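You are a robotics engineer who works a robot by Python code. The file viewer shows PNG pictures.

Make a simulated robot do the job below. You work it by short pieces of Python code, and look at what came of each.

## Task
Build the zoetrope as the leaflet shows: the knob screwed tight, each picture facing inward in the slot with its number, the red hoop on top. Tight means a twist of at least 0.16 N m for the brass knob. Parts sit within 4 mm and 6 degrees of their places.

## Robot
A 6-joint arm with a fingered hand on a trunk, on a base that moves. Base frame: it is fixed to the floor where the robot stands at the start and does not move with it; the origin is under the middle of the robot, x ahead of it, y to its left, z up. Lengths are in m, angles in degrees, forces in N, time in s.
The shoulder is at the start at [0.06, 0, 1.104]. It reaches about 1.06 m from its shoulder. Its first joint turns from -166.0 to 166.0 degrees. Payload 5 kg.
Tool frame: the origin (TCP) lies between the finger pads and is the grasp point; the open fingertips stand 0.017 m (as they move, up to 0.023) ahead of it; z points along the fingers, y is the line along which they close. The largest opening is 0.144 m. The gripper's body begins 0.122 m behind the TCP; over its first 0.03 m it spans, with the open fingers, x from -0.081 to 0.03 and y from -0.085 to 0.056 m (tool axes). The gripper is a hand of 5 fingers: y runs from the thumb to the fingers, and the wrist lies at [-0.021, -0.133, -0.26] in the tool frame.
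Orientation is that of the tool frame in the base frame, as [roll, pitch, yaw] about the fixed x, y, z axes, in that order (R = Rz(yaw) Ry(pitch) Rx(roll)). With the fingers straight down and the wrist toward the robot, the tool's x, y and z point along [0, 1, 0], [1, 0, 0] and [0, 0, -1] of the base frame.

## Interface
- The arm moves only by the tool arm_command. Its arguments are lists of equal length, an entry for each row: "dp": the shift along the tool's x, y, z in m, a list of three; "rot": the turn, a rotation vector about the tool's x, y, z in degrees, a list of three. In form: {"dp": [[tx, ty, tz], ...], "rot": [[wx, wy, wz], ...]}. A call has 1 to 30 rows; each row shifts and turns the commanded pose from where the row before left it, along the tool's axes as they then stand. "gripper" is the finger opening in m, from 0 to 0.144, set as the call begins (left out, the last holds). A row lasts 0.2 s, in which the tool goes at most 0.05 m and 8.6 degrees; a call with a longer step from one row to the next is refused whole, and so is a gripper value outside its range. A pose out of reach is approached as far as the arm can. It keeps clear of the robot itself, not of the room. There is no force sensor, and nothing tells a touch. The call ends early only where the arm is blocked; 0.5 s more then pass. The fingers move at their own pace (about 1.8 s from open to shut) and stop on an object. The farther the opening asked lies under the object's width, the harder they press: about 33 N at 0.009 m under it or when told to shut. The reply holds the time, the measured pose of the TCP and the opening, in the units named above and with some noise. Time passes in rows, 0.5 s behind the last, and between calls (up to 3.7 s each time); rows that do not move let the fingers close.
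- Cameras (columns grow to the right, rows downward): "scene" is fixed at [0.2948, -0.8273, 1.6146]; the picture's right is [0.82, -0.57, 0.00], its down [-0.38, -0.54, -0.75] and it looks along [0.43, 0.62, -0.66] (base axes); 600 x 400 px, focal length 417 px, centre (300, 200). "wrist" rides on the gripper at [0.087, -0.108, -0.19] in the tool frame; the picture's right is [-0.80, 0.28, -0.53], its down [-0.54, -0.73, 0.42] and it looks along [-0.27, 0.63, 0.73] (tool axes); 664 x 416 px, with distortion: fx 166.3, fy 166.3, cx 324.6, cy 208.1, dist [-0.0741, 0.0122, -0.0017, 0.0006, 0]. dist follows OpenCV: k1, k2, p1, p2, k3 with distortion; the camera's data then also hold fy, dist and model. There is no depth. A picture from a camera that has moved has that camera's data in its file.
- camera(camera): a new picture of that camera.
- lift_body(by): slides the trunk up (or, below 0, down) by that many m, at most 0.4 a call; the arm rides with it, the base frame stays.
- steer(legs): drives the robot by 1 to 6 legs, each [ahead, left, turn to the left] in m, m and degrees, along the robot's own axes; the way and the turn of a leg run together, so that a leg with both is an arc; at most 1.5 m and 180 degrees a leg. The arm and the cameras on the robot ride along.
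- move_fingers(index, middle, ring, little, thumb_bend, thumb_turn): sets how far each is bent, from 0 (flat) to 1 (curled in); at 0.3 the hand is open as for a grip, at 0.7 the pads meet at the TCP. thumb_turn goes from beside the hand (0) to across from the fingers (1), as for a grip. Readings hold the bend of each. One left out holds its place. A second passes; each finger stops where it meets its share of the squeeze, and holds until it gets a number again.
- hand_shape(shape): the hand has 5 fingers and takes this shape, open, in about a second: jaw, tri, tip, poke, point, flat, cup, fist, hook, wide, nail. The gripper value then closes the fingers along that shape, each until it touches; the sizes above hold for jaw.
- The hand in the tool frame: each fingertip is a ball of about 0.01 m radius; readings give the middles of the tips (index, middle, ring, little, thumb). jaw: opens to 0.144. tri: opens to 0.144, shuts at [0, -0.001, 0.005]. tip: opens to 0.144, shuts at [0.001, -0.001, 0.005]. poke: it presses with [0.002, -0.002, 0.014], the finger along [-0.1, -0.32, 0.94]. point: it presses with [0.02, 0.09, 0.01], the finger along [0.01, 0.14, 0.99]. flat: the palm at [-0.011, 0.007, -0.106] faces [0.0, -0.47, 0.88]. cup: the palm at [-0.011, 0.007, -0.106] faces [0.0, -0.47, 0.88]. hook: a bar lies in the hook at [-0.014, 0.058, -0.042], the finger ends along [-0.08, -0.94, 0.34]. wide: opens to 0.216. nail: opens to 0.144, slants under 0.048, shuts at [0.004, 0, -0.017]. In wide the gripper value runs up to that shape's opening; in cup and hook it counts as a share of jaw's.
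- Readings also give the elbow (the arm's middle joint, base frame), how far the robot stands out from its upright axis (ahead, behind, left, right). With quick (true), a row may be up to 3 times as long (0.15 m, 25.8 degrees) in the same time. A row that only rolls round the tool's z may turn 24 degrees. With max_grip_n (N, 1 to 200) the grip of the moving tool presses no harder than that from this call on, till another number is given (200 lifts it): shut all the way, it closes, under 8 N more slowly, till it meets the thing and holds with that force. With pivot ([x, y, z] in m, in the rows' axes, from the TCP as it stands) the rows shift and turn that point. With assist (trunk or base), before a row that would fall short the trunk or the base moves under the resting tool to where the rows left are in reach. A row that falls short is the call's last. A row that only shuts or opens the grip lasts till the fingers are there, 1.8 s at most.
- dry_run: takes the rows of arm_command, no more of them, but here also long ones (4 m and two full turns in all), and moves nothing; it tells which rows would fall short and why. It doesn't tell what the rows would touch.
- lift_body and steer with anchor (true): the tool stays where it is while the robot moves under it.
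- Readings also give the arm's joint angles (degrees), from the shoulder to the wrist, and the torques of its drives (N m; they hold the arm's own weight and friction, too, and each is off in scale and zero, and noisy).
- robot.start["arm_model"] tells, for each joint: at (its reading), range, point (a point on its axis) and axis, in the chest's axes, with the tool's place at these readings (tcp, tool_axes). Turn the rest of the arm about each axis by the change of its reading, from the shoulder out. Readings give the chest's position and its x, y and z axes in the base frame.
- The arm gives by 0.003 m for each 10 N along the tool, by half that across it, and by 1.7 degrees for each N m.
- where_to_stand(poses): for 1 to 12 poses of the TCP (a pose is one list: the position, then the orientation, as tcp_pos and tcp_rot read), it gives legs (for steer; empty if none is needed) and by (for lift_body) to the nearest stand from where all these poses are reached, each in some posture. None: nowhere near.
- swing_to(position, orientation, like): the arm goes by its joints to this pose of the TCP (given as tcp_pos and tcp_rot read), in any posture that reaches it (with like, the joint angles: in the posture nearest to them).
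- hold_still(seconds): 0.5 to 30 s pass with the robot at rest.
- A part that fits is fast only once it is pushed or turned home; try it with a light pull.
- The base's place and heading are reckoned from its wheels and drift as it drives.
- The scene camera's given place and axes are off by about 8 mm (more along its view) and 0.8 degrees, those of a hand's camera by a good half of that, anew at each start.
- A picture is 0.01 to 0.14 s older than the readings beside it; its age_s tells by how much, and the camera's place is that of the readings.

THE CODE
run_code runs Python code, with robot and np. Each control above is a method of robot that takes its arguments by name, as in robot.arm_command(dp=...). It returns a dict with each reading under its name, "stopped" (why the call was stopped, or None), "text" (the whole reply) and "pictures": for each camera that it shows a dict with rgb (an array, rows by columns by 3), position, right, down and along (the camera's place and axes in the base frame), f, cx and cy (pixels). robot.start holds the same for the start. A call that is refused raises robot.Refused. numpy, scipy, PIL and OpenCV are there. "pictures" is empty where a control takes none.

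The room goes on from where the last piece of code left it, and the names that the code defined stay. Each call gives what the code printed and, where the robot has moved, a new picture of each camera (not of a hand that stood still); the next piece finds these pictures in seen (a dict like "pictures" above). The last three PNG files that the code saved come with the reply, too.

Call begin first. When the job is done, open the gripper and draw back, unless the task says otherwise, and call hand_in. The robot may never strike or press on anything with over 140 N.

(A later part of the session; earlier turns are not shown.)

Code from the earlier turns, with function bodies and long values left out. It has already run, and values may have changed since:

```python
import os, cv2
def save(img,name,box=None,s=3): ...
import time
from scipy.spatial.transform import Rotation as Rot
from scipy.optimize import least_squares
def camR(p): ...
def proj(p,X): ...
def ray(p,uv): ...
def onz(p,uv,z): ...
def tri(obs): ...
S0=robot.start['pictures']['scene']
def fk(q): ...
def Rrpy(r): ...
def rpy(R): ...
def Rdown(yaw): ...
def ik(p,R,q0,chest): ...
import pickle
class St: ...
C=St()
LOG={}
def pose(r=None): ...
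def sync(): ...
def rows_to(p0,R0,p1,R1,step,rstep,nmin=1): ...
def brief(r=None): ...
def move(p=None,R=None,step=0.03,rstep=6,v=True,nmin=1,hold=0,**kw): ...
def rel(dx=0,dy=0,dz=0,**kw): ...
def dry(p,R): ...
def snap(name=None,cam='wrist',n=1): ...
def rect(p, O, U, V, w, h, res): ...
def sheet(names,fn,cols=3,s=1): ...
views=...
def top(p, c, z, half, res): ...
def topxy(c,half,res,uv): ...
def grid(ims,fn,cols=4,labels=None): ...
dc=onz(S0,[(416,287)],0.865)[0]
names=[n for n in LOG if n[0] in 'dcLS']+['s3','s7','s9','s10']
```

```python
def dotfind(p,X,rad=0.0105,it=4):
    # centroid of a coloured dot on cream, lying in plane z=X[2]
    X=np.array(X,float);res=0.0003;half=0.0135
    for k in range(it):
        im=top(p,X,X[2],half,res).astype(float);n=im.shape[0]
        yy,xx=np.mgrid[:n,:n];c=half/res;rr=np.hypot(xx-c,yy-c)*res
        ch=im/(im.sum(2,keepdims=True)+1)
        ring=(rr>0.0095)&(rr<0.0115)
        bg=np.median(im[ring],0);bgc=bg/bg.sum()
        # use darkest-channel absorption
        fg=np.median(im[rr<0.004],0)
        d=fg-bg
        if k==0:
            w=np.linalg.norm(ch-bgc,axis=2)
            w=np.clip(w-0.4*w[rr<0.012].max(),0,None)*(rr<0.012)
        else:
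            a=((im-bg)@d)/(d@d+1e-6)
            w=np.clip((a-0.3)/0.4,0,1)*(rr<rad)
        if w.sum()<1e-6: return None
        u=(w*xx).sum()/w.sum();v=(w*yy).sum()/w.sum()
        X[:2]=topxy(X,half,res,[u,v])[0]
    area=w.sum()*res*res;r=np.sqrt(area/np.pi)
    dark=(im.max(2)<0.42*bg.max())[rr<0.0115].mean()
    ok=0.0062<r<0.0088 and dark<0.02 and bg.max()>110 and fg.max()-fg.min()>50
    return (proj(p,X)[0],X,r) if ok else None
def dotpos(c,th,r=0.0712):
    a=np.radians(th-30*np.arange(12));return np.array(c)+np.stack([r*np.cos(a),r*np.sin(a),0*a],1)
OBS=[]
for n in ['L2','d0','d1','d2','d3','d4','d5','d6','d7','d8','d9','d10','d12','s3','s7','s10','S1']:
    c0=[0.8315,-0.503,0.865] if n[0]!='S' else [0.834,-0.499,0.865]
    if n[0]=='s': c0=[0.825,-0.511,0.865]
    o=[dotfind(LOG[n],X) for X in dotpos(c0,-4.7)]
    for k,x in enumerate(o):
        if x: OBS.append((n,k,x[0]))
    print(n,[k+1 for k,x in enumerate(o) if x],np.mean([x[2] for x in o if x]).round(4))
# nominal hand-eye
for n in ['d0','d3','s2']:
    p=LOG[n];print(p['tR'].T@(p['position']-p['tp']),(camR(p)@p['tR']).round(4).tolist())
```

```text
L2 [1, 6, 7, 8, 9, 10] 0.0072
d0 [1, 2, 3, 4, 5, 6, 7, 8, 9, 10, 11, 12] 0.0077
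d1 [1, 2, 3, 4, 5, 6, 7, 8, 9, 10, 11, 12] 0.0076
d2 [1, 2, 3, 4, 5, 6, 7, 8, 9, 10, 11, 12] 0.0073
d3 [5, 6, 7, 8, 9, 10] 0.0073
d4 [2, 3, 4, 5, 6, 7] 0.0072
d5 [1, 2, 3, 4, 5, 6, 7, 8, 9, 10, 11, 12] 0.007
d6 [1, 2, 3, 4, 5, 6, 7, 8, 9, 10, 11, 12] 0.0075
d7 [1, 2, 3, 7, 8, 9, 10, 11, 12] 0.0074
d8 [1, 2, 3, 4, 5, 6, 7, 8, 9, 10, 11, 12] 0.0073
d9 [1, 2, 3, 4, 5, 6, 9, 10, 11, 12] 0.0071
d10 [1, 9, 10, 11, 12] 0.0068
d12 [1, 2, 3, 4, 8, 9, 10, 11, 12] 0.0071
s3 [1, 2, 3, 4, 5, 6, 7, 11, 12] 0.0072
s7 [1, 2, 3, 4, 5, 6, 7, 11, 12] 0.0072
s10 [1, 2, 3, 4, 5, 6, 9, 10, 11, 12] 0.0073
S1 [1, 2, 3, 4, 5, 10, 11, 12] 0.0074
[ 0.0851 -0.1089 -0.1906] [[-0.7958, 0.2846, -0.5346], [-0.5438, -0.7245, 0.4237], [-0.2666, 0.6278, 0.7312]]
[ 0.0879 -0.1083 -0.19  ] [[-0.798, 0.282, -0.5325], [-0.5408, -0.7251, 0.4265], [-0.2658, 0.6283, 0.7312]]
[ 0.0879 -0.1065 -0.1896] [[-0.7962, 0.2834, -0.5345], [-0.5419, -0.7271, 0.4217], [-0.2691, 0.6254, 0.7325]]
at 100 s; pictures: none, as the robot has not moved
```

```python
WN=[n for n in LOG if LOG[n]['cam']=='wrist']
he_t=np.mean([LOG[n]['tR'].T@(LOG[n]['position']-LOG[n]['tp']) for n in WN],0)
he_R=Rot.from_matrix([camR(LOG[n])@LOG[n]['tR'] for n in WN]).mean().as_matrix()
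print(he_t,np.std([LOG[n]['tR'].T@(LOG[n]['position']-LOG[n]['tp']) for n in WN],0))
def withpose(p,pos,Rc):
    q=dict(p);q['position']=pos;q['right'],q['down'],q['along']=Rc;return q
def orth(M):
    u,s,v=np.linalg.svd(M);return u@v
def corr(p,x,mode):
    if mode=='cam': pos,Rc=p['position'],orth(camR(p))
    else: pos,Rc=p['tp']+p['tR']@he_t,he_R@p['tR'].T
    return withpose(p,pos+Rc.T@x[:3],Rot.from_rotvec(x[3:6]).as_matrix()@Rc)
for mode in ['cam','tcp']:
    def f(x):
        D=dotpos(x[6:9],x[9],x[10]);cs={n:corr(LOG[n],x,mode) for n in WN}
        return np.concatenate([proj(cs[n],D[k])[0]-uv for n,k,uv in OBS if n[0]!='S'])
    s=least_squares(f,np.r_[np.zeros(6),0.83,-0.503,0.865,-4.7,0.0712],x_scale='jac')
    print(mode,s.x,np.sqrt(np.mean(s.fun**2)))
    e=s.fun.reshape(-1,2);nn=np.array([o[0] for o in OBS if o[0][0]!='S'])
    print({n:e[nn==n].mean(0).round(2).tolist() for n in dict.fromkeys(nn)})
```

```text
[ 0.087  -0.1085 -0.1901] [0.0008 0.0008 0.0008]
cam [ 0.0265 -0.0175 -0.0322 -0.0089  0.0016  0.0062  0.8311 -0.5018  0.9184 -4.4061  0.0697] 0.4699843145704344
{np.str_('L2'): [0.15, 0.19], np.str_('d0'): [-1.01, -0.29], np.str_('d1'): [0.08, 0.06], np.str_('d2'): [-0.02, 0.47], np.str_('d3'): [0.09, 0.48], np.str_('d4'): [0.17, -0.23], np.str_('d5'): [0.02, 0.15], np.str_('d6'): [0.13, -0.01], np.str_('d7'): [0.59, 0.21], np.str_('d8'): [0.58, -0.48], np.str_('d9'): [-0.42, -0.24], np.str_('d10'): [0.09, 0.2], np.str_('d12'): [0.17, 0.51], np.str_('s3'): [-0.23, -0.37], np.str_('s7'): [0.11, 0.07], np.str_('s10'): [0.15, -0.22]}
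tcp [ 0.0229 -0.0144 -0.027  -0.0105  0.0034  0.0054  0.8321 -0.5012  0.9108 -4.282   0.0697] 0.39279305240132434
{np.str_('L2'): [-0.02, 0.14], np.str_('d0'): [-0.13, 0.04], np.str_('d1'): [-0.06, 0.23], np.str_('d2'): [0.35, -0.25], np.str_('d3'): [0.06, -0.22], np.str_('d4'): [-0.02, 0.28], np.str_('d5'): [-0.54, 0.13], np.str_('d6'): [-0.01, -0.3], np.str_('d7'): [0.06, -0.22], np.str_('d8'): [-0.16, 0.23], np.str_('d9'): [0.38, 0.01], np.str_('d10'): [0.05, 0.12], np.str_('d12'): [0.18, 0.13], np.str_('s3'): [-0.04, 0.44], np.str_('s7'): [0.18, 0.1], np.str_('s10'): [-0.0, -0.63]}
at 100 s; pictures: none, as the robot has not moved
```

```python
def tilt(yaw,ax,ay): return Rdown(yaw)@Rot.from_rotvec(np.radians([ax,ay,0])).as_matrix()
views=[([0.72,-0.35,1.05],tilt(70,0,0)),([0.80,-0.50,1.02],tilt(70,25,0)),([0.80,-0.52,1.0],tilt(70,25,20)),([0.78,-0.5,1.0],tilt(70,0,28)),([0.78,-0.58,1.0],tilt(60,-20,20)),([0.80,-0.60,1.0],tilt(60,-28,0)),([0.78,-0.60,1.02],tilt(60,-15,-25)),([0.76,-0.58,1.02],tilt(70,10,-25)),([0.72,-0.5,1.0],tilt(90,30,25))]
for i,(p,R) in enumerate(views):
    t=dry(p,R)
    w=np.array(p)+R@np.array([-0.021,-0.133,-0.26])
    print(i,w,t[:100])
    if not t.startswith('every'): continue
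    move(p,R,hold=2);snap('t%d'%i,n=2)
move([0.7,-0.4,1.05],80)
names=['t%d'%i for i in range(9) if 't%d'%i in LOG]
sheet(names,'a.png')
```

```text
0 [ 0.5878 -0.3242  1.31  ] every row is in reach
fingertips at the last pose, as now bent (base frame): [[0.739, -0.355, 1.045]
t 103.3 tcp [0.7202, -0.3502, 1.0507] [-179.8, 0.1, 70.0] err mm [ 0.2 -0.2  0.7] deg [-0.03  0.22 -0.  ] gap 0.0214 q [32.4, 7.5, 0.0, 107.4, 6.1, 34.4, -31.8] 
1 [ 0.7828 -0.5161  1.3118] would fall short: row 3 (row 3: the arm is stretched; short by 0.004 m and 0.0 degrees; the last pos
2 [ 0.7467 -0.6238  1.2686] would fall short: row 4 (row 4: the arm is stretched; short by 0.024 m and 4.0 degrees; no clear pos
3 [ 0.6069 -0.5866  1.2197] every row is in reach
fingertips at the last pose, as now bent (base frame): [[0.8, -0.503, 0.996], 
t 105.1 tcp [0.7804, -0.4984, 0.9988] [179.8, -28.3, 70.0] err mm [ 0.4  1.6 -1.2] deg [ 0.22 -0.27 -0.09] gap 0.0214 q [51.1, 42.5, 0.0, 69.7, 32.5, 65.2, -64.3] 
4 [ 0.5479 -0.5602  1.1774] every row is in reach
fingertips at the last pose, as now bent (base frame): [[0.798, -0.588, 1.002]
t 107.2 tcp [0.7819, -0.5795, 1.0011] [159.1, -19.8, 63.4] err mm [1.9 0.5 1.1] deg [ 0.17 -0.16 -0.26] gap 0.0214 q [53.7, 36.1, 0.0, 86.7, 74.2, 38.8, -92.1] 
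5 [ 0.5821 -0.4984  1.1671] every row is in reach
fingertips at the last pose, as now bent (base frame): [[0.818, -0.609, 1.005]
t 108.6 tcp [0.8015, -0.6004, 0.9993] [152.1, 0.1, 59.8] err mm [ 1.5 -0.4 -0.7] deg [-0.04  0.14 -0.2 ] gap 0.0214 q [47.3, 33.2, 0.0, 92.8, 116.3, 21.1, -135.9] 
6 [ 0.6523 -0.4314  1.2225] every row is in reach
fingertips at the last pose, as now bent (base frame): [[0.797, -0.61, 1.02], 
t 110.1 tcp [0.7887, -0.6004, 1.0139] [159.5, 14.6, 57.6] err mm [ 8.7 -0.4 -6.1] deg [ 6.16 -9.04  2.63] gap 0.0214 q [41.9, 30.0, 0.0, 91.4, 130.6, 0.4, -148.2] 
7 [ 0.7113 -0.4609  1.283 ] every row is in reach
fingertips at the last pose, as now bent (base frame): [[0.784, -0.588, 1.005]
t 115.5 tcp [0.767, -0.5813, 1.0092] [-178.4, 22.5, 64.3] err mm [  7.   -1.3 -10.8] deg [-0.88 -8.6  -4.4 ] gap 0.0214 q [37.4, 35.6, 0.0, 78.0, 165.0, -33.0, -173.6] 
8 [ 0.7281 -0.6386  1.2578] would fall short: row 1, 2, 3, 4, 5 (row 1: joint 4, 6 at its end (1 is at the shoulder); short by 0
t 116.2 tcp [0.7667, -0.5814, 1.0095] [-178.3, 22.7, 64.2] err mm [  66.7 -181.4  -40.5] deg [-21.15   8.6  -15.93] gap 0.0214 q [37.5, 35.6, 0.0, 78.0, 165.0, -33.0, -173.6]
at 116 s; pictures: scene, wrist, a.png
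```

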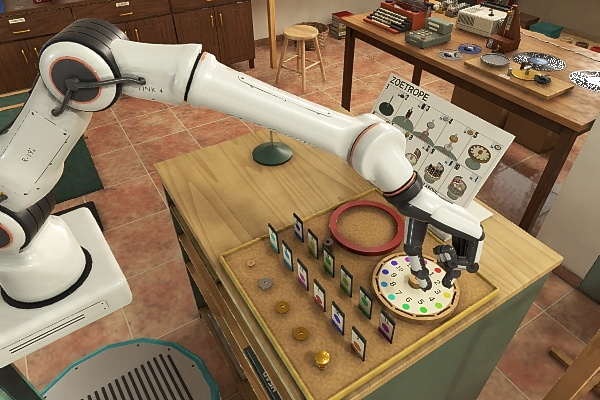

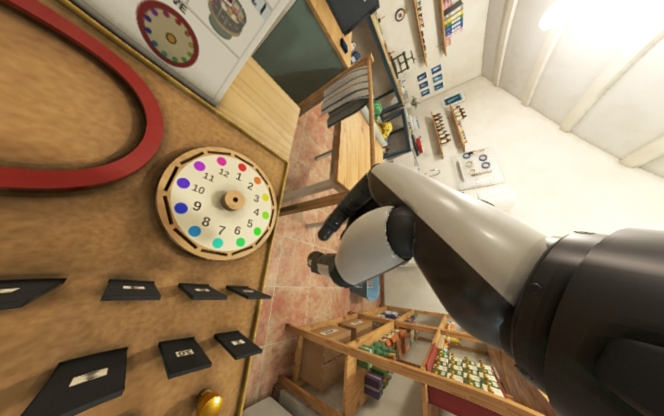

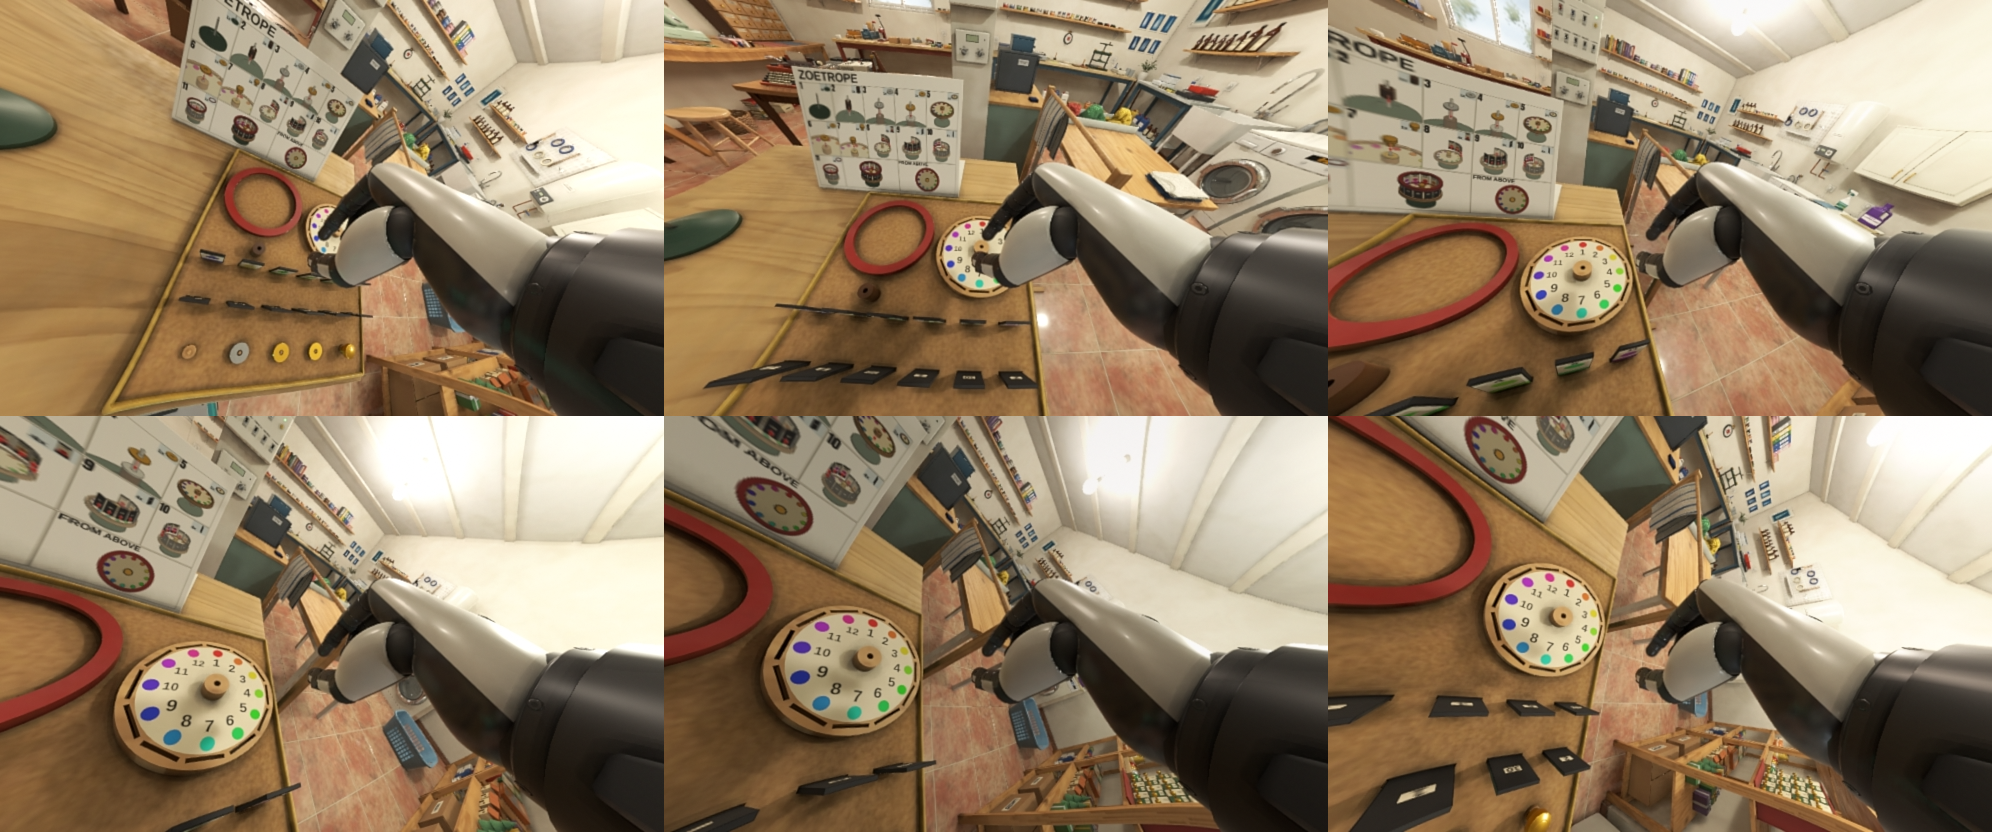

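```python
print(C.last['text'])
sync()
r=robot.lift_body(by=0.07);C.last=r;sync();brief()
try:
    r=robot.swing_to(position=[0.62,-0.40,1.16],orientation=[180,0,90],like=[48,0,0,110,20,55,-80]);C.last=r;print(r['text'])
    C.p=np.array([0.62,-0.40,1.16]);C.R=Rdown(90);brief()
except Exception as e: print(e)
```

```text
time: 116.2
tcp_pos: [0.7667, -0.5814, 1.0095]
tcp_rot: [-178.3, 22.7, 64.2]
finger_gap: 0.0214
shape: tip
bend: [0.64, 0.93, 0.95, 0.96, 0.64, 1.0]
fingertips: [[0.0007, 0.0201, 0.0059], [-0.0123, -0.0053, -0.0668], [-0.0354, -0.0094, -0.0793], [-0.0516, -0.0122, -0.0866], [0.001, -0.0221, 0.0043]]
joint angles: [37.5, 35.6, 0.0, 78.0, 165.0, -33.0, -173.6]
joint torques: [-1.98, -35.39, 0.05, -16.98, -0.36, 1.84, 0.17]
elbow: [0.3756, -0.2126, 1.3922]
out of reach, approached as far as the arm can: row 1 (row 1: joint 4, 6 at its end (1 is at the shoulder); short by 0.029 m and 13.0 degrees)
joints allow a turn about the tool's z of: [0.0, 0.0]
trunk travel left (down, up): [-0.537, 0.053]
robot x, y, heading: [0.1301, -0.0655, -0.0]
stands out: [0.722, 0.319, 0.319, 0.573]
chest position: [0.1291, -0.071, 1.127]
chest axes: [[1.0, -0.0002, -0.0012], [0.0002, 1.0, 0.0008], [0.0012, -0.0008, 1.0]]
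t 117.5 tcp [0.7669, -0.5819, 1.063] [-178.3, 22.7, 64.2] err mm [0. 0. 0.] deg [0. 0. 0.] gap 0.0214 q [37.4, 35.7, 0.0, 77.8, 165.0, -33.1, -173.6] 
time: 123.0
tcp_pos: [0.6206, -0.3992, 1.1599]
tcp_rot: [-179.7, 0.1, 89.8]
finger_gap: 0.0214
shape: tip
bend: [0.64, 0.93, 0.95, 0.96, 0.64, 1.0]
fingertips: [[0.0007, 0.0201, 0.0059], [-0.0123, -0.0053, -0.0668], [-0.0354, -0.0094, -0.0793], [-0.0516, -0.0122, -0.0866], [0.001, -0.0221, 0.0043]]
joint angles: [49.5, 3.8, 0.0, 107.0, 21.2, 57.8, -84.3]
joint torques: [-2.21, -21.42, 0.16, -17.2, 1.81, -0.23, 0.14]
elbow: [0.2273, -0.1144, 1.5312]
trunk travel left (down, up): [-0.59, 0.0]
robot x, y, heading: [0.1301, -0.0655, -0.0]
stands out: [0.552, 0.319, 0.319, 0.419]
chest position: [0.1284, -0.0693, 1.1811]
chest axes: [[1.0, -0.0002, -0.0005], [0.0002, 1.0, 0.0005], [0.0005, -0.0005, 1.0]]
t 123.0 tcp [0.6206, -0.3992, 1.1599] [-179.7, 0.1, 89.8] err mm [ 0.6  0.8 -0.1] deg [-0.1  0.3 -0.2] gap 0.0214 q [49.5, 3.8, 0.0, 107.0, 21.2, 57.8, -84.3]
at 123 s; pictures: scene, wrist
```

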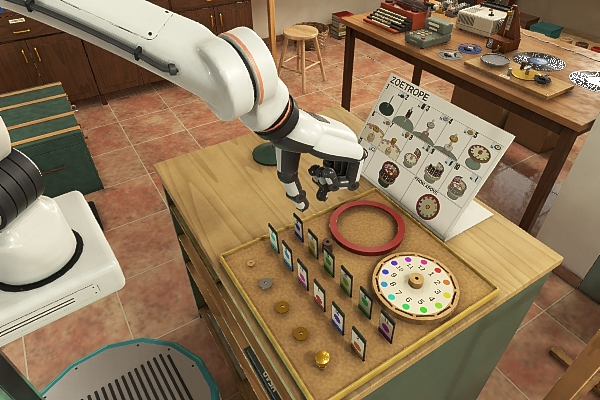

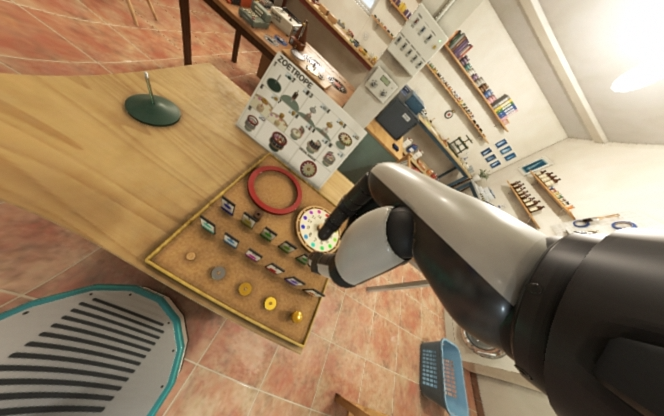

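```python
r=robot.lift_body(by=-0.10);C.last=r;C.p=C.p+[0,0,-0.10];brief()
def pathq(p,R,n=None,p0=None,R0=None,q=None):
    p0=C.p if p0 is None else p0;R0=C.R if R0 is None else R0
    q=np.array(C.last['joint angles']) if q is None else q;ch=np.array(C.last['chest position'])
    rv=Rot.from_matrix(R0.T@R).as_rotvec()
    n=max(1,int(np.ceil(max(np.linalg.norm(p-p0)/0.06,np.linalg.norm(rv)/0.25))));out=[]
    for i in range(1,n+1):
        q,e=ik(p0+(p-p0)*i/n,R0@Rot.from_rotvec(rv*i/n).as_matrix(),q,ch);out.append(np.r_[q,e])
    return np.array(out)
def move(p=None,R=None,step=0.03,rstep=6,v=True,nmin=1,hold=0,check=True,**kw):
    p=C.p.copy() if p is None else np.array(p,float)
    R=C.R.copy() if R is None else (Rdown(R) if np.isscalar(R) else R)
    if check and (np.linalg.norm(p-C.p)>0.01 or np.abs(R-C.R).max()>0.05):
        Q=pathq(p,R)
        if Q[:,7].max()>0.001 or np.abs(Q[:,5]).min()<10:
            print(Q.round(3));raise RuntimeError('path bad')
    dp,ro=rows_to(C.p,C.R,p,R,step,rstep,nmin)
    dp+=[[0,0,0]]*hold;ro+=[[0,0,0]]*hold
    for i in range(0,len(dp),30):
        r=robot.arm_command(dp=dp[i:i+30],rot=ro[i:i+30],**kw);C.last=r
        if r['stopped'] or 'out of reach' in r['text']:
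            print('STOPPED',r['text']);sync();raise RuntimeError('stopped')
    C.p,C.R=p,R
    if v: brief()
    return r
for n in ['t0','t3','t4','t5','t6','t7']:
    o=[dotfind(LOG[n],X) for X in dotpos([0.8315,-0.502,0.865],-4.4)]
    for k,x in enumerate(o):
        if x: OBS.append((n,k,x[0]))
    print(n,[k+1 for k,x in enumerate(o) if x])
WN=[n for n in LOG if LOG[n]['cam']=='wrist']
for mode in ['cam','tcp']:
    OB=[o for o in OBS if o[0] not in('S1','t6')]
    def f(x):
        D=dotpos(x[6:9],x[9],x[10]);cs={n:corr(LOG[n],x,mode) for n in WN}
        return np.concatenate([proj(cs[n],D[k])[0]-uv for n,k,uv in OB])
    s=least_squares(f,np.r_[np.zeros(6),0.83,-0.503,0.865,-4.7,0.0712],x_scale='jac')
    print(mode,s.x,np.sqrt(np.mean(s.fun**2)))
    e=s.fun.reshape(-1,2);nn=np.array([o[0] for o in OB])
    print({str(n):e[nn==n].mean(0).round(2).tolist() for n in dict.fromkeys(nn)})
```

```text
t 124.8 tcp [0.619, -0.4002, 1.0612] [-179.7, 0.0, 89.8] err mm [-1.  -0.2  1.2] deg [ 0.   0.3 -0.2] gap 0.0214 q [49.7, 3.9, 0.0, 107.1, 21.4, 57.7, -84.5] 
t0 [8, 10, 11, 12]
t3 [1, 7, 8, 9, 10, 11, 12]
t4 [1, 2, 3, 8, 9, 10, 11, 12]
t5 [1, 2, 3, 4, 5, 6, 7, 8, 9, 10, 11, 12]
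t6 [1, 2, 3, 4, 5, 6, 7, 8, 9, 10, 11, 12]
t7 [1, 2, 3, 4, 5, 6, 7, 8, 9, 10, 11, 12]
cam [ 0.0022  0.0019  0.0011 -0.0091  0.0015  0.006   0.8311 -0.5017  0.8729 -4.3713  0.0696] 0.4594581860677744
{'L2': [0.13, 0.18], 'd0': [-1.06, -0.35], 'd1': [-0.04, 0.07], 'd2': [-0.15, 0.51], 'd3': [0.0, 0.56], 'd4': [0.15, -0.19], 'd5': [-0.08, 0.1], 'd6': [0.07, -0.03], 'd7': [0.7, 0.36], 'd8': [0.41, -0.38], 'd9': [-0.49, -0.25], 'd10': [-0.01, 0.24], 'd12': [0.14, 0.5], 's3': [-0.26, -0.39], 's7': [0.1, -0.03], 's10': [0.16, -0.15], 't0': [0.37, -0.27], 't3': [0.19, -0.12], 't4': [0.61, -0.19], 't5': [-0.43, -0.03], 't7': [0.62, 0.13]}
tcp [ 0.0045  0.0001 -0.001  -0.0092  0.0043  0.0052  0.832  -0.5013  0.8755 -4.2877  0.0697] 0.3997401193406491
{'L2': [-0.05, 0.15], 'd0': [-0.14, 0.02], 'd1': [-0.18, 0.38], 'd2': [0.25, -0.12], 'd3': [-0.05, -0.17], 'd4': [-0.11, 0.31], 'd5': [-0.62, 0.11], 'd6': [0.03, -0.34], 'd7': [0.14, -0.14], 'd8': [-0.26, 0.39], 'd9': [0.35, -0.02], 'd10': [0.01, 0.05], 'd12': [0.2, 0.05], 's3': [-0.04, 0.38], 's7': [0.19, -0.01], 's10': [0.01, -0.61], 't0': [0.04, -0.43], 't3': [0.31, -0.22], 't4': [0.14, 0.4], 't5': [-0.44, -0.26], 't7': [0.71, -0.01]}
at 125 s; pictures: scene, wrist
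```

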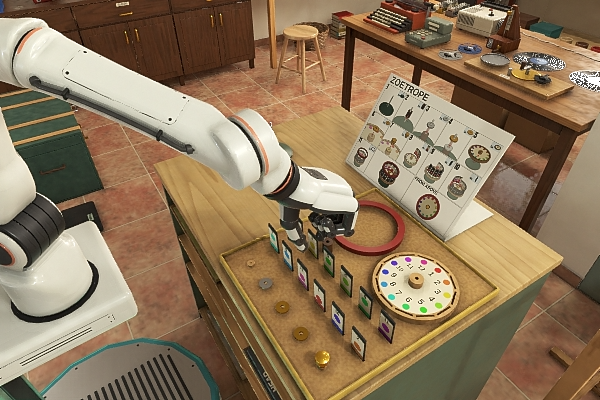

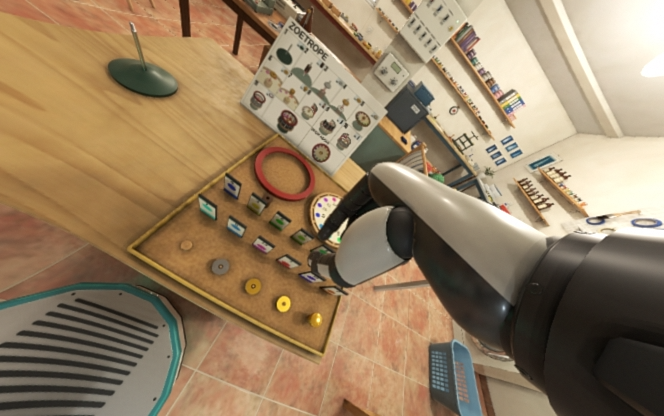

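```python
def avgpose(p):
    # mean of the two independent readings, as nominal camera pose
    R1=orth(camR(p));R2=he_R@p['tR'].T
    return (p['position']+p['tp']+p['tR']@he_t)/2, orth(R1+R2)
HE=np.array([0.003,0.001,0.0,-0.0091,0.003,0.0056])
def cal(p,x=None):
    x=HE if x is None else x
    pos,Rc=avgpose(p);return withpose(p,pos+Rc.T@x[:3],Rot.from_rotvec(x[3:6]).as_matrix()@Rc)
WN=[n for n in LOG if LOG[n]['cam']=='wrist' and n!='t6']
st=np.stack([LOG[n]['rgb'].astype(float).mean(2) for n in WN])
HM=np.ones((416,664),np.uint8)*255
cv2.fillPoly(HM,[np.array([(300,250),(312,225),(365,160),(410,158),(550,228),(664,222),(664,416),(540,416),(505,362),(415,272),(345,295),(303,275)])],0)
sift=cv2.SIFT_create(nfeatures=4000,contrastThreshold=0.012)
def feats(p,mask=HM):
    g=cv2.cvtColor(p['rgb'],cv2.COLOR_RGB2GRAY)
    s2=cv2.SIFT_create(nfeatures=4000,contrastThreshold=0.012,enable_precise_upscale=True)
    k,d=s2.detectAndCompute(g,mask);d=np.sqrt(d/(d.sum(1,keepdims=True)+1e-9))
    return np.array([x.pt for x in k]),d.astype(np.float32)
FE={n:feats(LOG[n]) for n in WN};CP={n:cal(LOG[n]) for n in WN};RY={n:ray(CP[n],FE[n][0]) for n in WN}
print([len(FE[n][0]) for n in WN])
par={}
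def find(a):
    while par.setdefault(a,a)!=a: a=par[a]
    return a
for i,a in enumerate(WN):
    for b in WN[i+1:]:
        S=FE[a][1]@FE[b][1].T;D=np.sqrt(np.clip(2-2*S,0,None))
        j=D.argmin(1);d1=D[np.arange(len(j)),j];d2=np.partition(D,1,axis=1)[:,1]
        ok=(d1<0.75*d2)&(D.argmin(0)[j]==np.arange(len(j)))
        t=CP[b]['position']-CP[a]['position'];t/=np.linalg.norm(t)
        nn=np.cross(RY[a],t);nn/=np.linalg.norm(nn,axis=1,keepdims=True)
        ok&=np.abs((nn*RY[b][j]).sum(1))<0.015
        for k in np.where(ok)[0]: par[find((a,k))]=find((b,j[k]))
tr={}
for k in list(par): tr.setdefault(find(k),[]).append(k)
TR=[]
for t in tr.values():
    if len(t)<3 or len(set(n for n,k in t))<len(t): continue
    ob=[(n,FE[n][0][k]) for n,k in t]
    try: X,e=tri([(CP[n],uv) for n,uv in ob])
    except: continue
    if np.abs(e).max()<3 and np.linalg.norm(X-[0.7,-0.2,1])<6 and min((X-CP[n]['position'])@CP[n]['along'] for n,uv in ob)>0.05: TR.append((X,ob))
print(len(TR),sum(np.linalg.norm(X-[0.8,-0.2,0.9])<0.6 for X,o in TR))
```

```text
[2407, 2029, 1677, 1934, 1907, 2312, 2358, 2300, 2295, 2611, 2049, 2168, 2000, 2250, 2286, 2490, 1988, 1791, 1831, 1795, 2087, 1984, 1940, 2031, 2073, 1730, 2099, 2257, 2198, 2365, 2193, 1832, 2041]
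3457 1288
at 125 s; pictures: none, as the robot has not moved
```

```python
import scipy.sparse as sp
from scipy.sparse.linalg import spsolve
def projc(c,K):
    x=c[:,0]/c[:,2];y=c[:,1]/c[:,2];f,cx,cy,k1,k2,p1,p2=K;r2=x*x+y*y;g=1+k1*r2+k2*r2**2
    return np.stack([f*(x*g+2*p1*x*y+p2*(r2+2*x*x))+cx,f*(y*g+p1*(r2+2*y*y)+2*p2*x*y)+cy],1)
p=LOG['d0'];K0=np.array([p['f'],p['cx'],p['cy'],*p['dist'][:4]]);print(K0)
TR2=list(TR)
for k in range(12):
    ob=[(n,uv) for n,kk,uv in OBS if kk==k and n in WN];TR2.append((tri([(CP[n],uv) for n,uv in ob])[0],ob))
ci=np.array([WN.index(n) for X,ob in TR2 for n,uv in ob]);pi=np.array([j for j,(X,ob) in enumerate(TR2) for o in ob]);UV=np.array([uv for X,ob in TR2 for n,uv in ob])
w0=np.where(pi>=len(TR),1/0.12,1/0.3)
P0=np.array([avgpose(LOG[n])[0] for n in WN]);R0=np.array([avgpose(LOG[n])[1] for n in WN]);NC=len(WN);NP=len(TR2)
def cams(he,dc):
    pos=P0+np.einsum('nji,j->ni',R0,he[:3])+dc[:,:3]
    Rc=Rot.from_rotvec(dc[:,3:]).as_matrix()@Rot.from_rotvec(he[3:]).as_matrix()@R0
    return pos,Rc
def res(he,K,dc,X):
    pos,Rc=cams(he,dc);return projc(np.einsum('nij,nj->ni',Rc[ci],X[pi]-pos[ci]),K)-UV
def BA(freeK):
    he=HE.copy();K=K0.copy();dc=np.zeros((NC,6));X=np.array([t[0] for t in TR2]);M=len(ci)
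    for it in range(10):
        e=res(he,K,dc,X);w=w0/np.sqrt(1+(np.linalg.norm(e,axis=1)/0.5)**2)
        rows=[];cols=[];vals=[];ar=np.arange(M)
        def add(de,col):
            for a in range(2): rows.append(2*ar+a);cols.append(col+0*ar);vals.append(de[:,a]*w)
        h=1e-6
        for k in range(6): d=np.zeros(6);d[k]=h;add((res(he+d,K,dc,X)-e)/h,k);add((res(he,K,dc+d,X)-e)/h,13+6*ci+k)
        for k in range(7): d=np.zeros(7);d[k]=h;add((res(he,K+d,dc,X)-e)/h,6+k)
        for k in range(3): d=np.zeros(3);d[k]=h;add((res(he,K,dc,X+d)-e)/h,13+6*NC+3*pi+k)
        J=sp.csr_matrix((np.concatenate(vals),(np.concatenate(rows),np.concatenate(cols))),shape=(2*M,13+6*NC+3*NP))
        pw=np.r_[[1/0.004]*3,[1/0.01]*3,(np.array([1,1,1,100,100,1000,1000.]) if freeK else [1e8]*7),np.tile([1/0.0005]*3+[1/0.0012]*3,NC),[0.3]*(3*NP)]**2
        x0=np.r_[he,K-K0,dc.ravel(),np.zeros(3*NP)]
        H=(J.T@J+sp.diags(pw)).tocsc();g=J.T@(e*w[:,None]).ravel()+pw*x0
        d=-spsolve(H,g,permc_spec='MMD_AT_PLUS_A')
        he+=d[:6];K+=d[6:13];dc+=d[13:13+6*NC].reshape(-1,6);X+=d[13+6*NC:].reshape(-1,3)
    e=res(he,K,dc,X);print('med',np.median(np.linalg.norm(e,axis=1)),'he',he,'K',K,'dc std',dc.std(0)*1000)
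    return he,K,dc,X,e
t0=time.time();B1=BA(True);B0=BA(False);print(time.time()-t0)
he,K,dc,X,e=B0;print(X[-12:],np.linalg.norm(X[-12:]-X[-12:].mean(0),axis=1),X[-12:].mean(0));print((dc*1000).round(1))
```

```text
[166.3    324.6    208.1     -0.0741   0.0122  -0.0017   0.0006]
med 0.1984518985919818 he [ 0.0011  0.0004 -0.0001 -0.0115 -0.0009  0.0075] K [166.3364 324.2228 207.6339  -0.0742   0.0122  -0.0017   0.0008] dc std [0.3884 0.3869 0.5009 0.7959 0.8922 0.7678]
med 0.2084181000376547 he [ 0.0021  0.0011 -0.0004 -0.0107 -0.0009  0.007 ] K [166.3    324.6    208.1     -0.0741   0.0122  -0.0017   0.0006] dc std [0.4033 0.4891 0.5368 0.8183 1.0314 0.7683]
61.25315880775452
[[ 0.9012 -0.5063  0.8747]
 [ 0.8893 -0.5403  0.8747]
 [ 0.8619 -0.5638  0.8748]
 [ 0.8263 -0.5703  0.8751]
 [ 0.7924 -0.5585  0.8747]
 [ 0.769  -0.5314  0.8743]
 [ 0.7624 -0.4959  0.8744]
 [ 0.7742 -0.462   0.8745]
 [ 0.8015 -0.4385  0.8745]
 [ 0.837  -0.4319  0.8746]
 [ 0.871  -0.4437  0.8743]
 [ 0.8945 -0.471   0.8745]] [0.0696 0.0697 0.0695 0.0694 0.0696 0.0696 0.0695 0.0696 0.0695 0.0695 0.0696 0.0696] [ 0.8317 -0.5011  0.8746]
[[-0.  -0.5  0.8 -1.4 -0.5 -0.7]
 [-0.1  0.6  1.4  1.  -0.2 -0.3]
 [ 0.3 -0.2 -0.1  0.7  0.5 -0. ]
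 [-0.2  0.4 -0.2  0.3  0.2  1.6]
 [ 0.3  0.8  0.3 -0.6  1.9  1. ]
 [ 0.  -0.  -0.5  0.   1.   1. ]
 [-0.2  0.3  0.2  0.9 -1.   0.5]
 [-0.2 -0.3  0.1 -0.6 -0.  -0.2]
 [-0.4 -0.3  0.  -0.3 -1.  -0.2]
 [-0.1  0.  -0.6 -0.1  1.7 -0.6]
 [ 0.2  0.2  0.1  0.5  0.3 -0.6]
 [-0.3  0.3 -0.1  0.1 -1.5  0.6]
 [-0.3  0.4  0.7 -0.4  0.4  0.5]
 [-0.4  0.7  0.1  0.8 -0.2 -0.8]
 [-0.6 -0.4  0.1  0.   1.2  0.9]
 [-0.2 -1.3  0.4 -1.2  0.6 -0.4]
 [-0.9 -0.   0.1 -0.2  0.4 -0.9]
 [-0.8 -0.4 -0.6 -0.9  0.4  0.5]
 [ 0.8 -0.1  0.1  0.1 -0.2 -0.7]
 [ 0.7 -0.2 -0.5  1.8 -0.6  1.3]
 [ 0.1 -0.6 -0.3 -1.5  0.6 -1.2]
 [-0.2  0.5 -0.4 -0.  -3.4  0.2]
 [ 0.1  1.1 -0.2 -0.3 -1.2  0.5]
 [-0.1  0.3 -1.1 -0.1 -0.6 -1.4]
 [ 0.1  0.3 -0.2 -0.6  0.1  0.1]
 [-0.1 -0.5 -0.4  0.5  0.8 -0.8]
 [ 0.6 -0.5 -0.8 -1.   0.4  0.3]
 [ 0.3 -0.4 -0.9 -1.6 -0.6 -0.2]
 [ 0.6  0.1  0.2  0.5  0.  -1.2]
 [ 0.3 -0.3  0.5  0.5  0.7  0.7]
 [-0.4 -0.3  0.1  0.2  0.3 -0.4]
 [ 0.5  0.6  0.9  1.2  1.4  1. ]
 [ 0.5 -0.2  0.7  1.4 -1.5  0.1]]
at 125 s; pictures: none, as the robot has not moved
```

```python
HE=he.copy();pos,Rc=cams(he,dc)
CP={n:withpose(LOG[n],pos[i],Rc[i]) for i,n in enumerate(WN)}
# true camera mount in tool frame
CT=he_t+he_R.T@HE[:3];CR=Rot.from_rotvec(HE[3:]).as_matrix()@he_R   # CR rows: cam axes in tool coords
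def tcp_of(cp):
    Rt=camR(cp).T@CR; return cp['position']-Rt@CT,Rt
def cam_at(tp,tR,p=None): return withpose(p or LOG['d0'],tp+tR@CT,CR@tR.T)
MAPX=X[:len(TR)].copy();en=np.linalg.norm(e,axis=1)
good=np.array([en[pi==j].max()<0.9 for j in range(len(TR))])
MD=[];MI=[]
for j,(X_,ob) in enumerate(TR):
    if not good[j]: continue
    for n,uv in ob:
        k=np.argmin(np.abs(FE[n][0]-uv).sum(1));MD.append(FE[n][1][k]);MI.append(j)
MD=np.array(MD);MI=np.array(MI)
ontab=good&(MAPX[:,0]>0.53)&(MAPX[:,0]<1.15)&(MAPX[:,1]>-0.12)&(MAPX[:,1]<0.3)&(abs(MAPX[:,2]-0.85)<0.015)
print('table',ontab.sum(),np.percentile(MAPX[ontab,2],[10,25,50,75,90]))
ontr=good&(MAPX[:,0]>0.54)&(MAPX[:,0]<0.98)&(MAPX[:,1]>-0.58)&(MAPX[:,1]<-0.18)&(abs(MAPX[:,2]-0.85)<0.012)
print('tray',ontr.sum(),np.percentile(MAPX[ontr,2],[10,25,50,75,90]))
def matchmap(cp,mask,gate):
    kp,d=feats(cp,mask);S=d@MD.T
    c=(MAPX[MI]-cp['position'])@cp['along'];uv=proj(cp,MAPX[MI]);uv[c<0.05]=1e5
    S[np.linalg.norm(kp[:,None]-uv[None],axis=2)>gate]=0
    j=S.argmax(1);ok=S[np.arange(len(j)),j]>0.88
    return kp[ok],MI[j[ok]]
S1=LOG['S1'];kp,ids=matchmap(S1,None,10);print(len(kp))
sd=[(k,uv) for n,k,uv in OBS if n=='S1']
XX=np.vstack([MAPX[ids],X[-12:][[k for k,uv in sd]]]);UU=np.vstack([kp,[uv for k,uv in sd]]);ww=np.r_[np.where(np.linalg.norm(MAPX[ids]-[0.8,-0.2,0.9],axis=1)<0.6,1,0.3),[3]*len(sd)]
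def sc_(x): return withpose(S1,S1['position']+x[:3],Rot.from_rotvec(x[3:]).as_matrix()@orth(camR(S1)))
s=least_squares(lambda x:np.r_[((proj(sc_(x),XX)-UU)*ww[:,None]).ravel(),x[:3]/0.03],np.zeros(6),loss='cauchy',f_scale=0.5)
SC=sc_(s.x);ee=np.linalg.norm(proj(SC,XX)-UU,axis=1);print(s.x,np.median(ee),(ee<0.7).sum(),ee[-len(sd):])
CP['S1']=SC
def scene(n=4):
    p=snap(cam='scene',n=n);return withpose(p,SC['position'],camR(SC))
def show(*ims):
    for im,fn in zip(ims,['a.png','b.png','c.png']): save(im,fn,s=1)
nm=['d2','d3','d4','d5','d9','d10','d11','d12','t0','S1']
show(np.vstack([rect(CP[n],[0.61,-0.2,0.858],[0,-1,0],[-1,0,0],0.38,0.07,0.0004) for n in nm]))
r=robot.hold_still(seconds=0.5)
```

```text
table 180 [0.8382 0.8394 0.8404 0.8413 0.8433]
tray 177 [0.855  0.8557 0.8561 0.8566 0.8576]
179
[-0.0103 -0.0003  0.0006 -0.0128 -0.0106 -0.0193] 0.5560741495258003 106 [0.0591 0.1189 0.0743 0.1387 0.0881 0.0207 0.0989 0.0329]
at 125 s; pictures: scene, wrist, a.png
```

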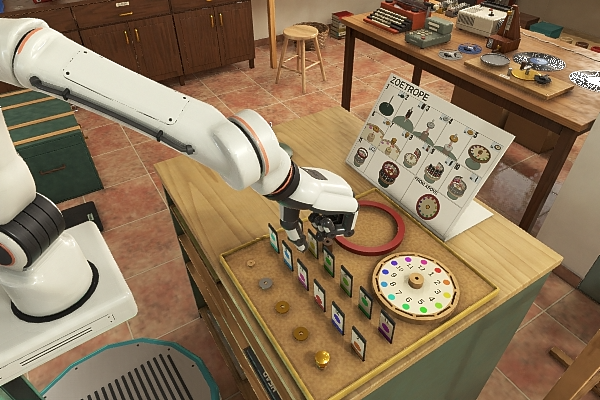

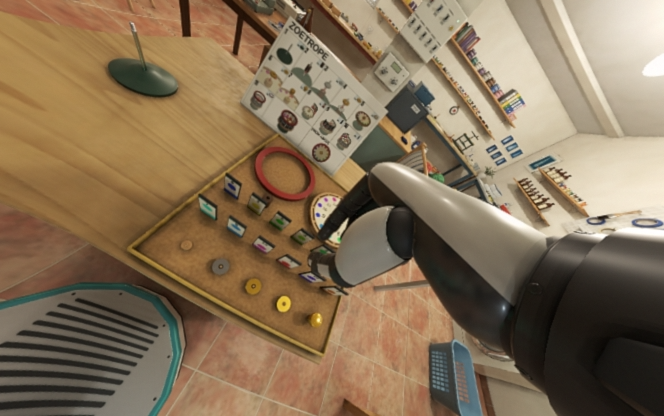

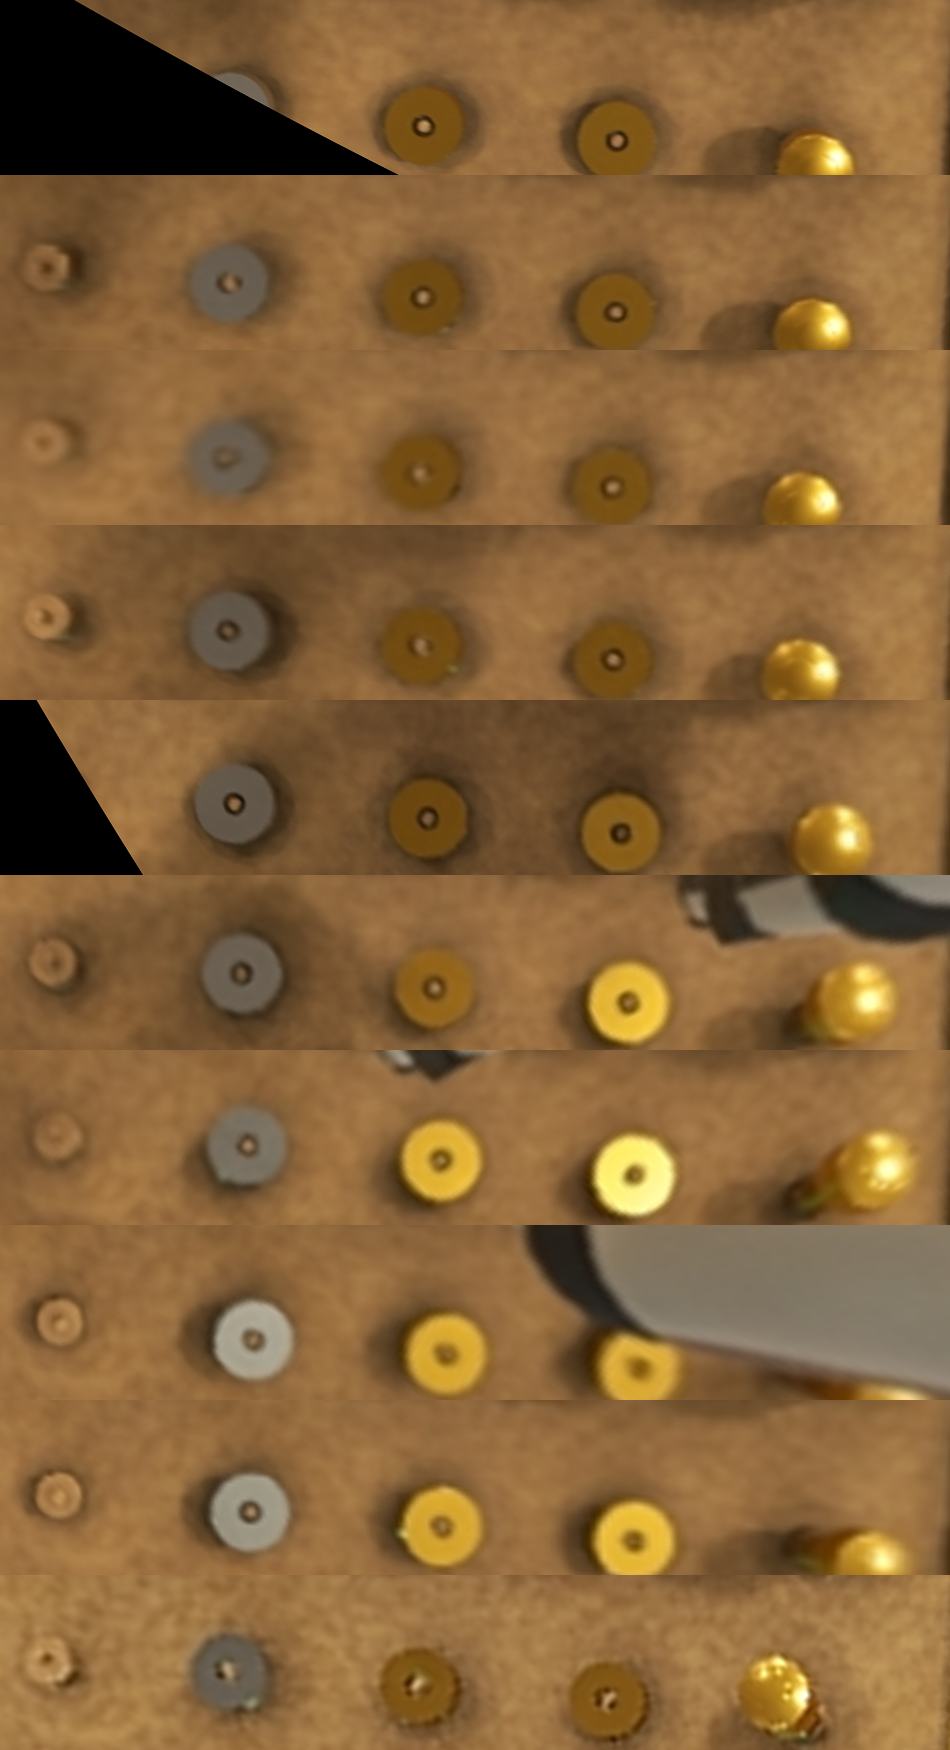

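```python
def samp(p,X):
    uv=proj(p,X.reshape(-1,3)).astype(np.float32)
    im=p['rgb'].astype(np.float32)
    sh=X.shape[:-1]
    v=cv2.remap(im,uv[:,0].reshape(sh),uv[:,1].reshape(sh),cv2.INTER_CUBIC,borderValue=0)
    return v,uv.reshape(sh+(2,))
from scipy.ndimage import gaussian_filter1d
def edges_circle(p,c,r,srch=0.003,na=48,side='all',mask=True,thr=4):
    a=np.arange(na)*2*np.pi/na;rs=np.linspace(max(r-srch,0.0002),r+srch,41)
    dirs=np.stack([np.cos(a),np.sin(a),0*a],1)
    X=np.array(c)+dirs[:,None]*rs[None,:,None]
    if (np.array(c)-p['position'])@p['along']<0.05: return np.zeros((0,2))
    v,uv=samp(p,X);g=np.linalg.norm(gaussian_filter1d(v,1.5,axis=1,order=1),axis=2)/(rs[1]-rs[0])*0.001
    out=[];tc=p['position']-c;tc=tc[:2]/abs(tc[2]);H,W=p['rgb'].shape[:2]
    for i in range(na):
        k=g[i].argmax()
        if k<2 or k>38 or g[i,k]<thr: continue
        f=dirs[i,:2]@tc
        if side=='far' and f>0.03: continue
        if side=='near' and f<-0.03: continue
        d=0.5*(g[i,k-1]-g[i,k+1])/(g[i,k-1]-2*g[i,k]+g[i,k+1]-1e-9)
        u=uv[i,k]+d*(uv[i,k+1]-uv[i,k-1])/2
        if not(3<u[0]<W-4 and 3<u[1]<H-4): continue
        if mask and p['cam']=='wrist' and HM[int(u[1]),int(u[0])]==0: continue
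        out.append(u)
    return np.array(out).reshape(-1,2)
def fitcircle(ps,c,r,srch=0.003,side='far',fixz=False,fixr=False,it=4,v=True,**kw):
    x=np.r_[c,r].astype(float)
    for k in range(it):
        E=[(p,edges_circle(p,x[:3],x[3],srch,side=side,**kw)) for p in ps];E=[(p,ray(p,u)) for p,u in E if len(u)>5]
        x0=x.copy()
        def f(x):
            o=[]
            for p,d in E:
                t=(x[2]-p['position'][2])/d[:,2];P=p['position']+d*t[:,None]
                o.append((np.linalg.norm(P[:,:2]-x[:2],axis=1)-x[3])*p['f']/t*np.abs(d[:,2])**0.5)
            return np.r_[np.concatenate(o),(x[2]-x0[2])*(1e6 if fixz else 1),(x[3]-x0[3])*(1e6 if fixr else 1)]
        s=least_squares(f,x,loss='cauchy',f_scale=0.3,x_scale=0.001);x=s.x
    if v: print('circle',x.round(4),'n',len(s.fun),'med px',np.median(np.abs(s.fun)).round(2))
    return x
ps=[CP[n] for n in ['d2','d3','d4','d5','d9','d10','d11','d12','t0']]
WS=[fitcircle(ps,[x,y,0.868],0.0155,0.004,side='all') for x,y in [(0.567,-0.293),(0.561,-0.37),(0.555,-0.447)]]
WS=[fitcircle(ps,w[:3],w[3],0.002,side='far') for w in WS]
WB=[fitcircle(ps,w[:3]-[0,0,0.004],w[3],0.003,side='near') for w in WS]
def side(p,c,half,z0,z1,res):
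    # vertical plane through c, facing the camera
    d=np.array(c[:2])-p['position'][:2];d/=np.linalg.norm(d);U=np.array([d[1],-d[0],0])
    return rect(p,np.r_[c[:2],z1]-U*half,U,[0,0,-1],2*half,z1-z0,res)
KN=fitcircle(ps,[0.549,-0.523,0.885],0.0145,0.004,side='far')
grid([side(CP[n],KN,0.03,0.84,0.91,0.0002) for n in ['d10','d11','d12','t0','c0','c1','d8','S1']]+[side(CP[n],WS[1],0.03,0.84,0.91,0.0002) for n in ['d10','d11','d12','t0','c0','c1','d8','S1']],'a.png',4)
sp_=tri([(SC,(327.7,242)),(CP['d12'],(263,232.5)),(CP['d8'],(147,332))]);print(sp_)
grid([top(CP[n],sp_[0],sp_[0][2],0.035,0.0002) for n in ['d1','d2','d3','d5','d8','d9','d12','t0','t3','c1','L2','S1']],'b.png',4)
r=robot.hold_still(seconds=0.5)
```

```text
circle [ 0.5677 -0.2981  0.868   0.0151] n 396 med px 0.14
circle [ 0.562  -0.3731  0.8678  0.0151] n 433 med px 0.18
circle [ 0.5562 -0.448   0.8678  0.0152] n 408 med px 0.15
circle [ 0.5677 -0.2981  0.8679  0.0151] n 203 med px 0.15
circle [ 0.5619 -0.373   0.8681  0.015 ] n 228 med px 0.14
circle [ 0.5562 -0.4479  0.8682  0.015 ] n 218 med px 0.16
circle [ 0.5676 -0.2981  0.8681  0.0151] n 215 med px 0.17
circle [ 0.5621 -0.3734  0.8665  0.015 ] n 229 med px 0.26
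circle [ 0.5562 -0.4481  0.8675  0.0152] n 216 med px 0.15
circle [ 0.5506 -0.5227  0.8872  0.0138] n 191 med px 0.23
(array([ 0.7488, -0.2963,  0.8846]), [[-0.1, 0.1], [-0.1, -0.4], [0.0, 0.4]])
at 126 s; pictures: scene, wrist, a.png, b.png
```

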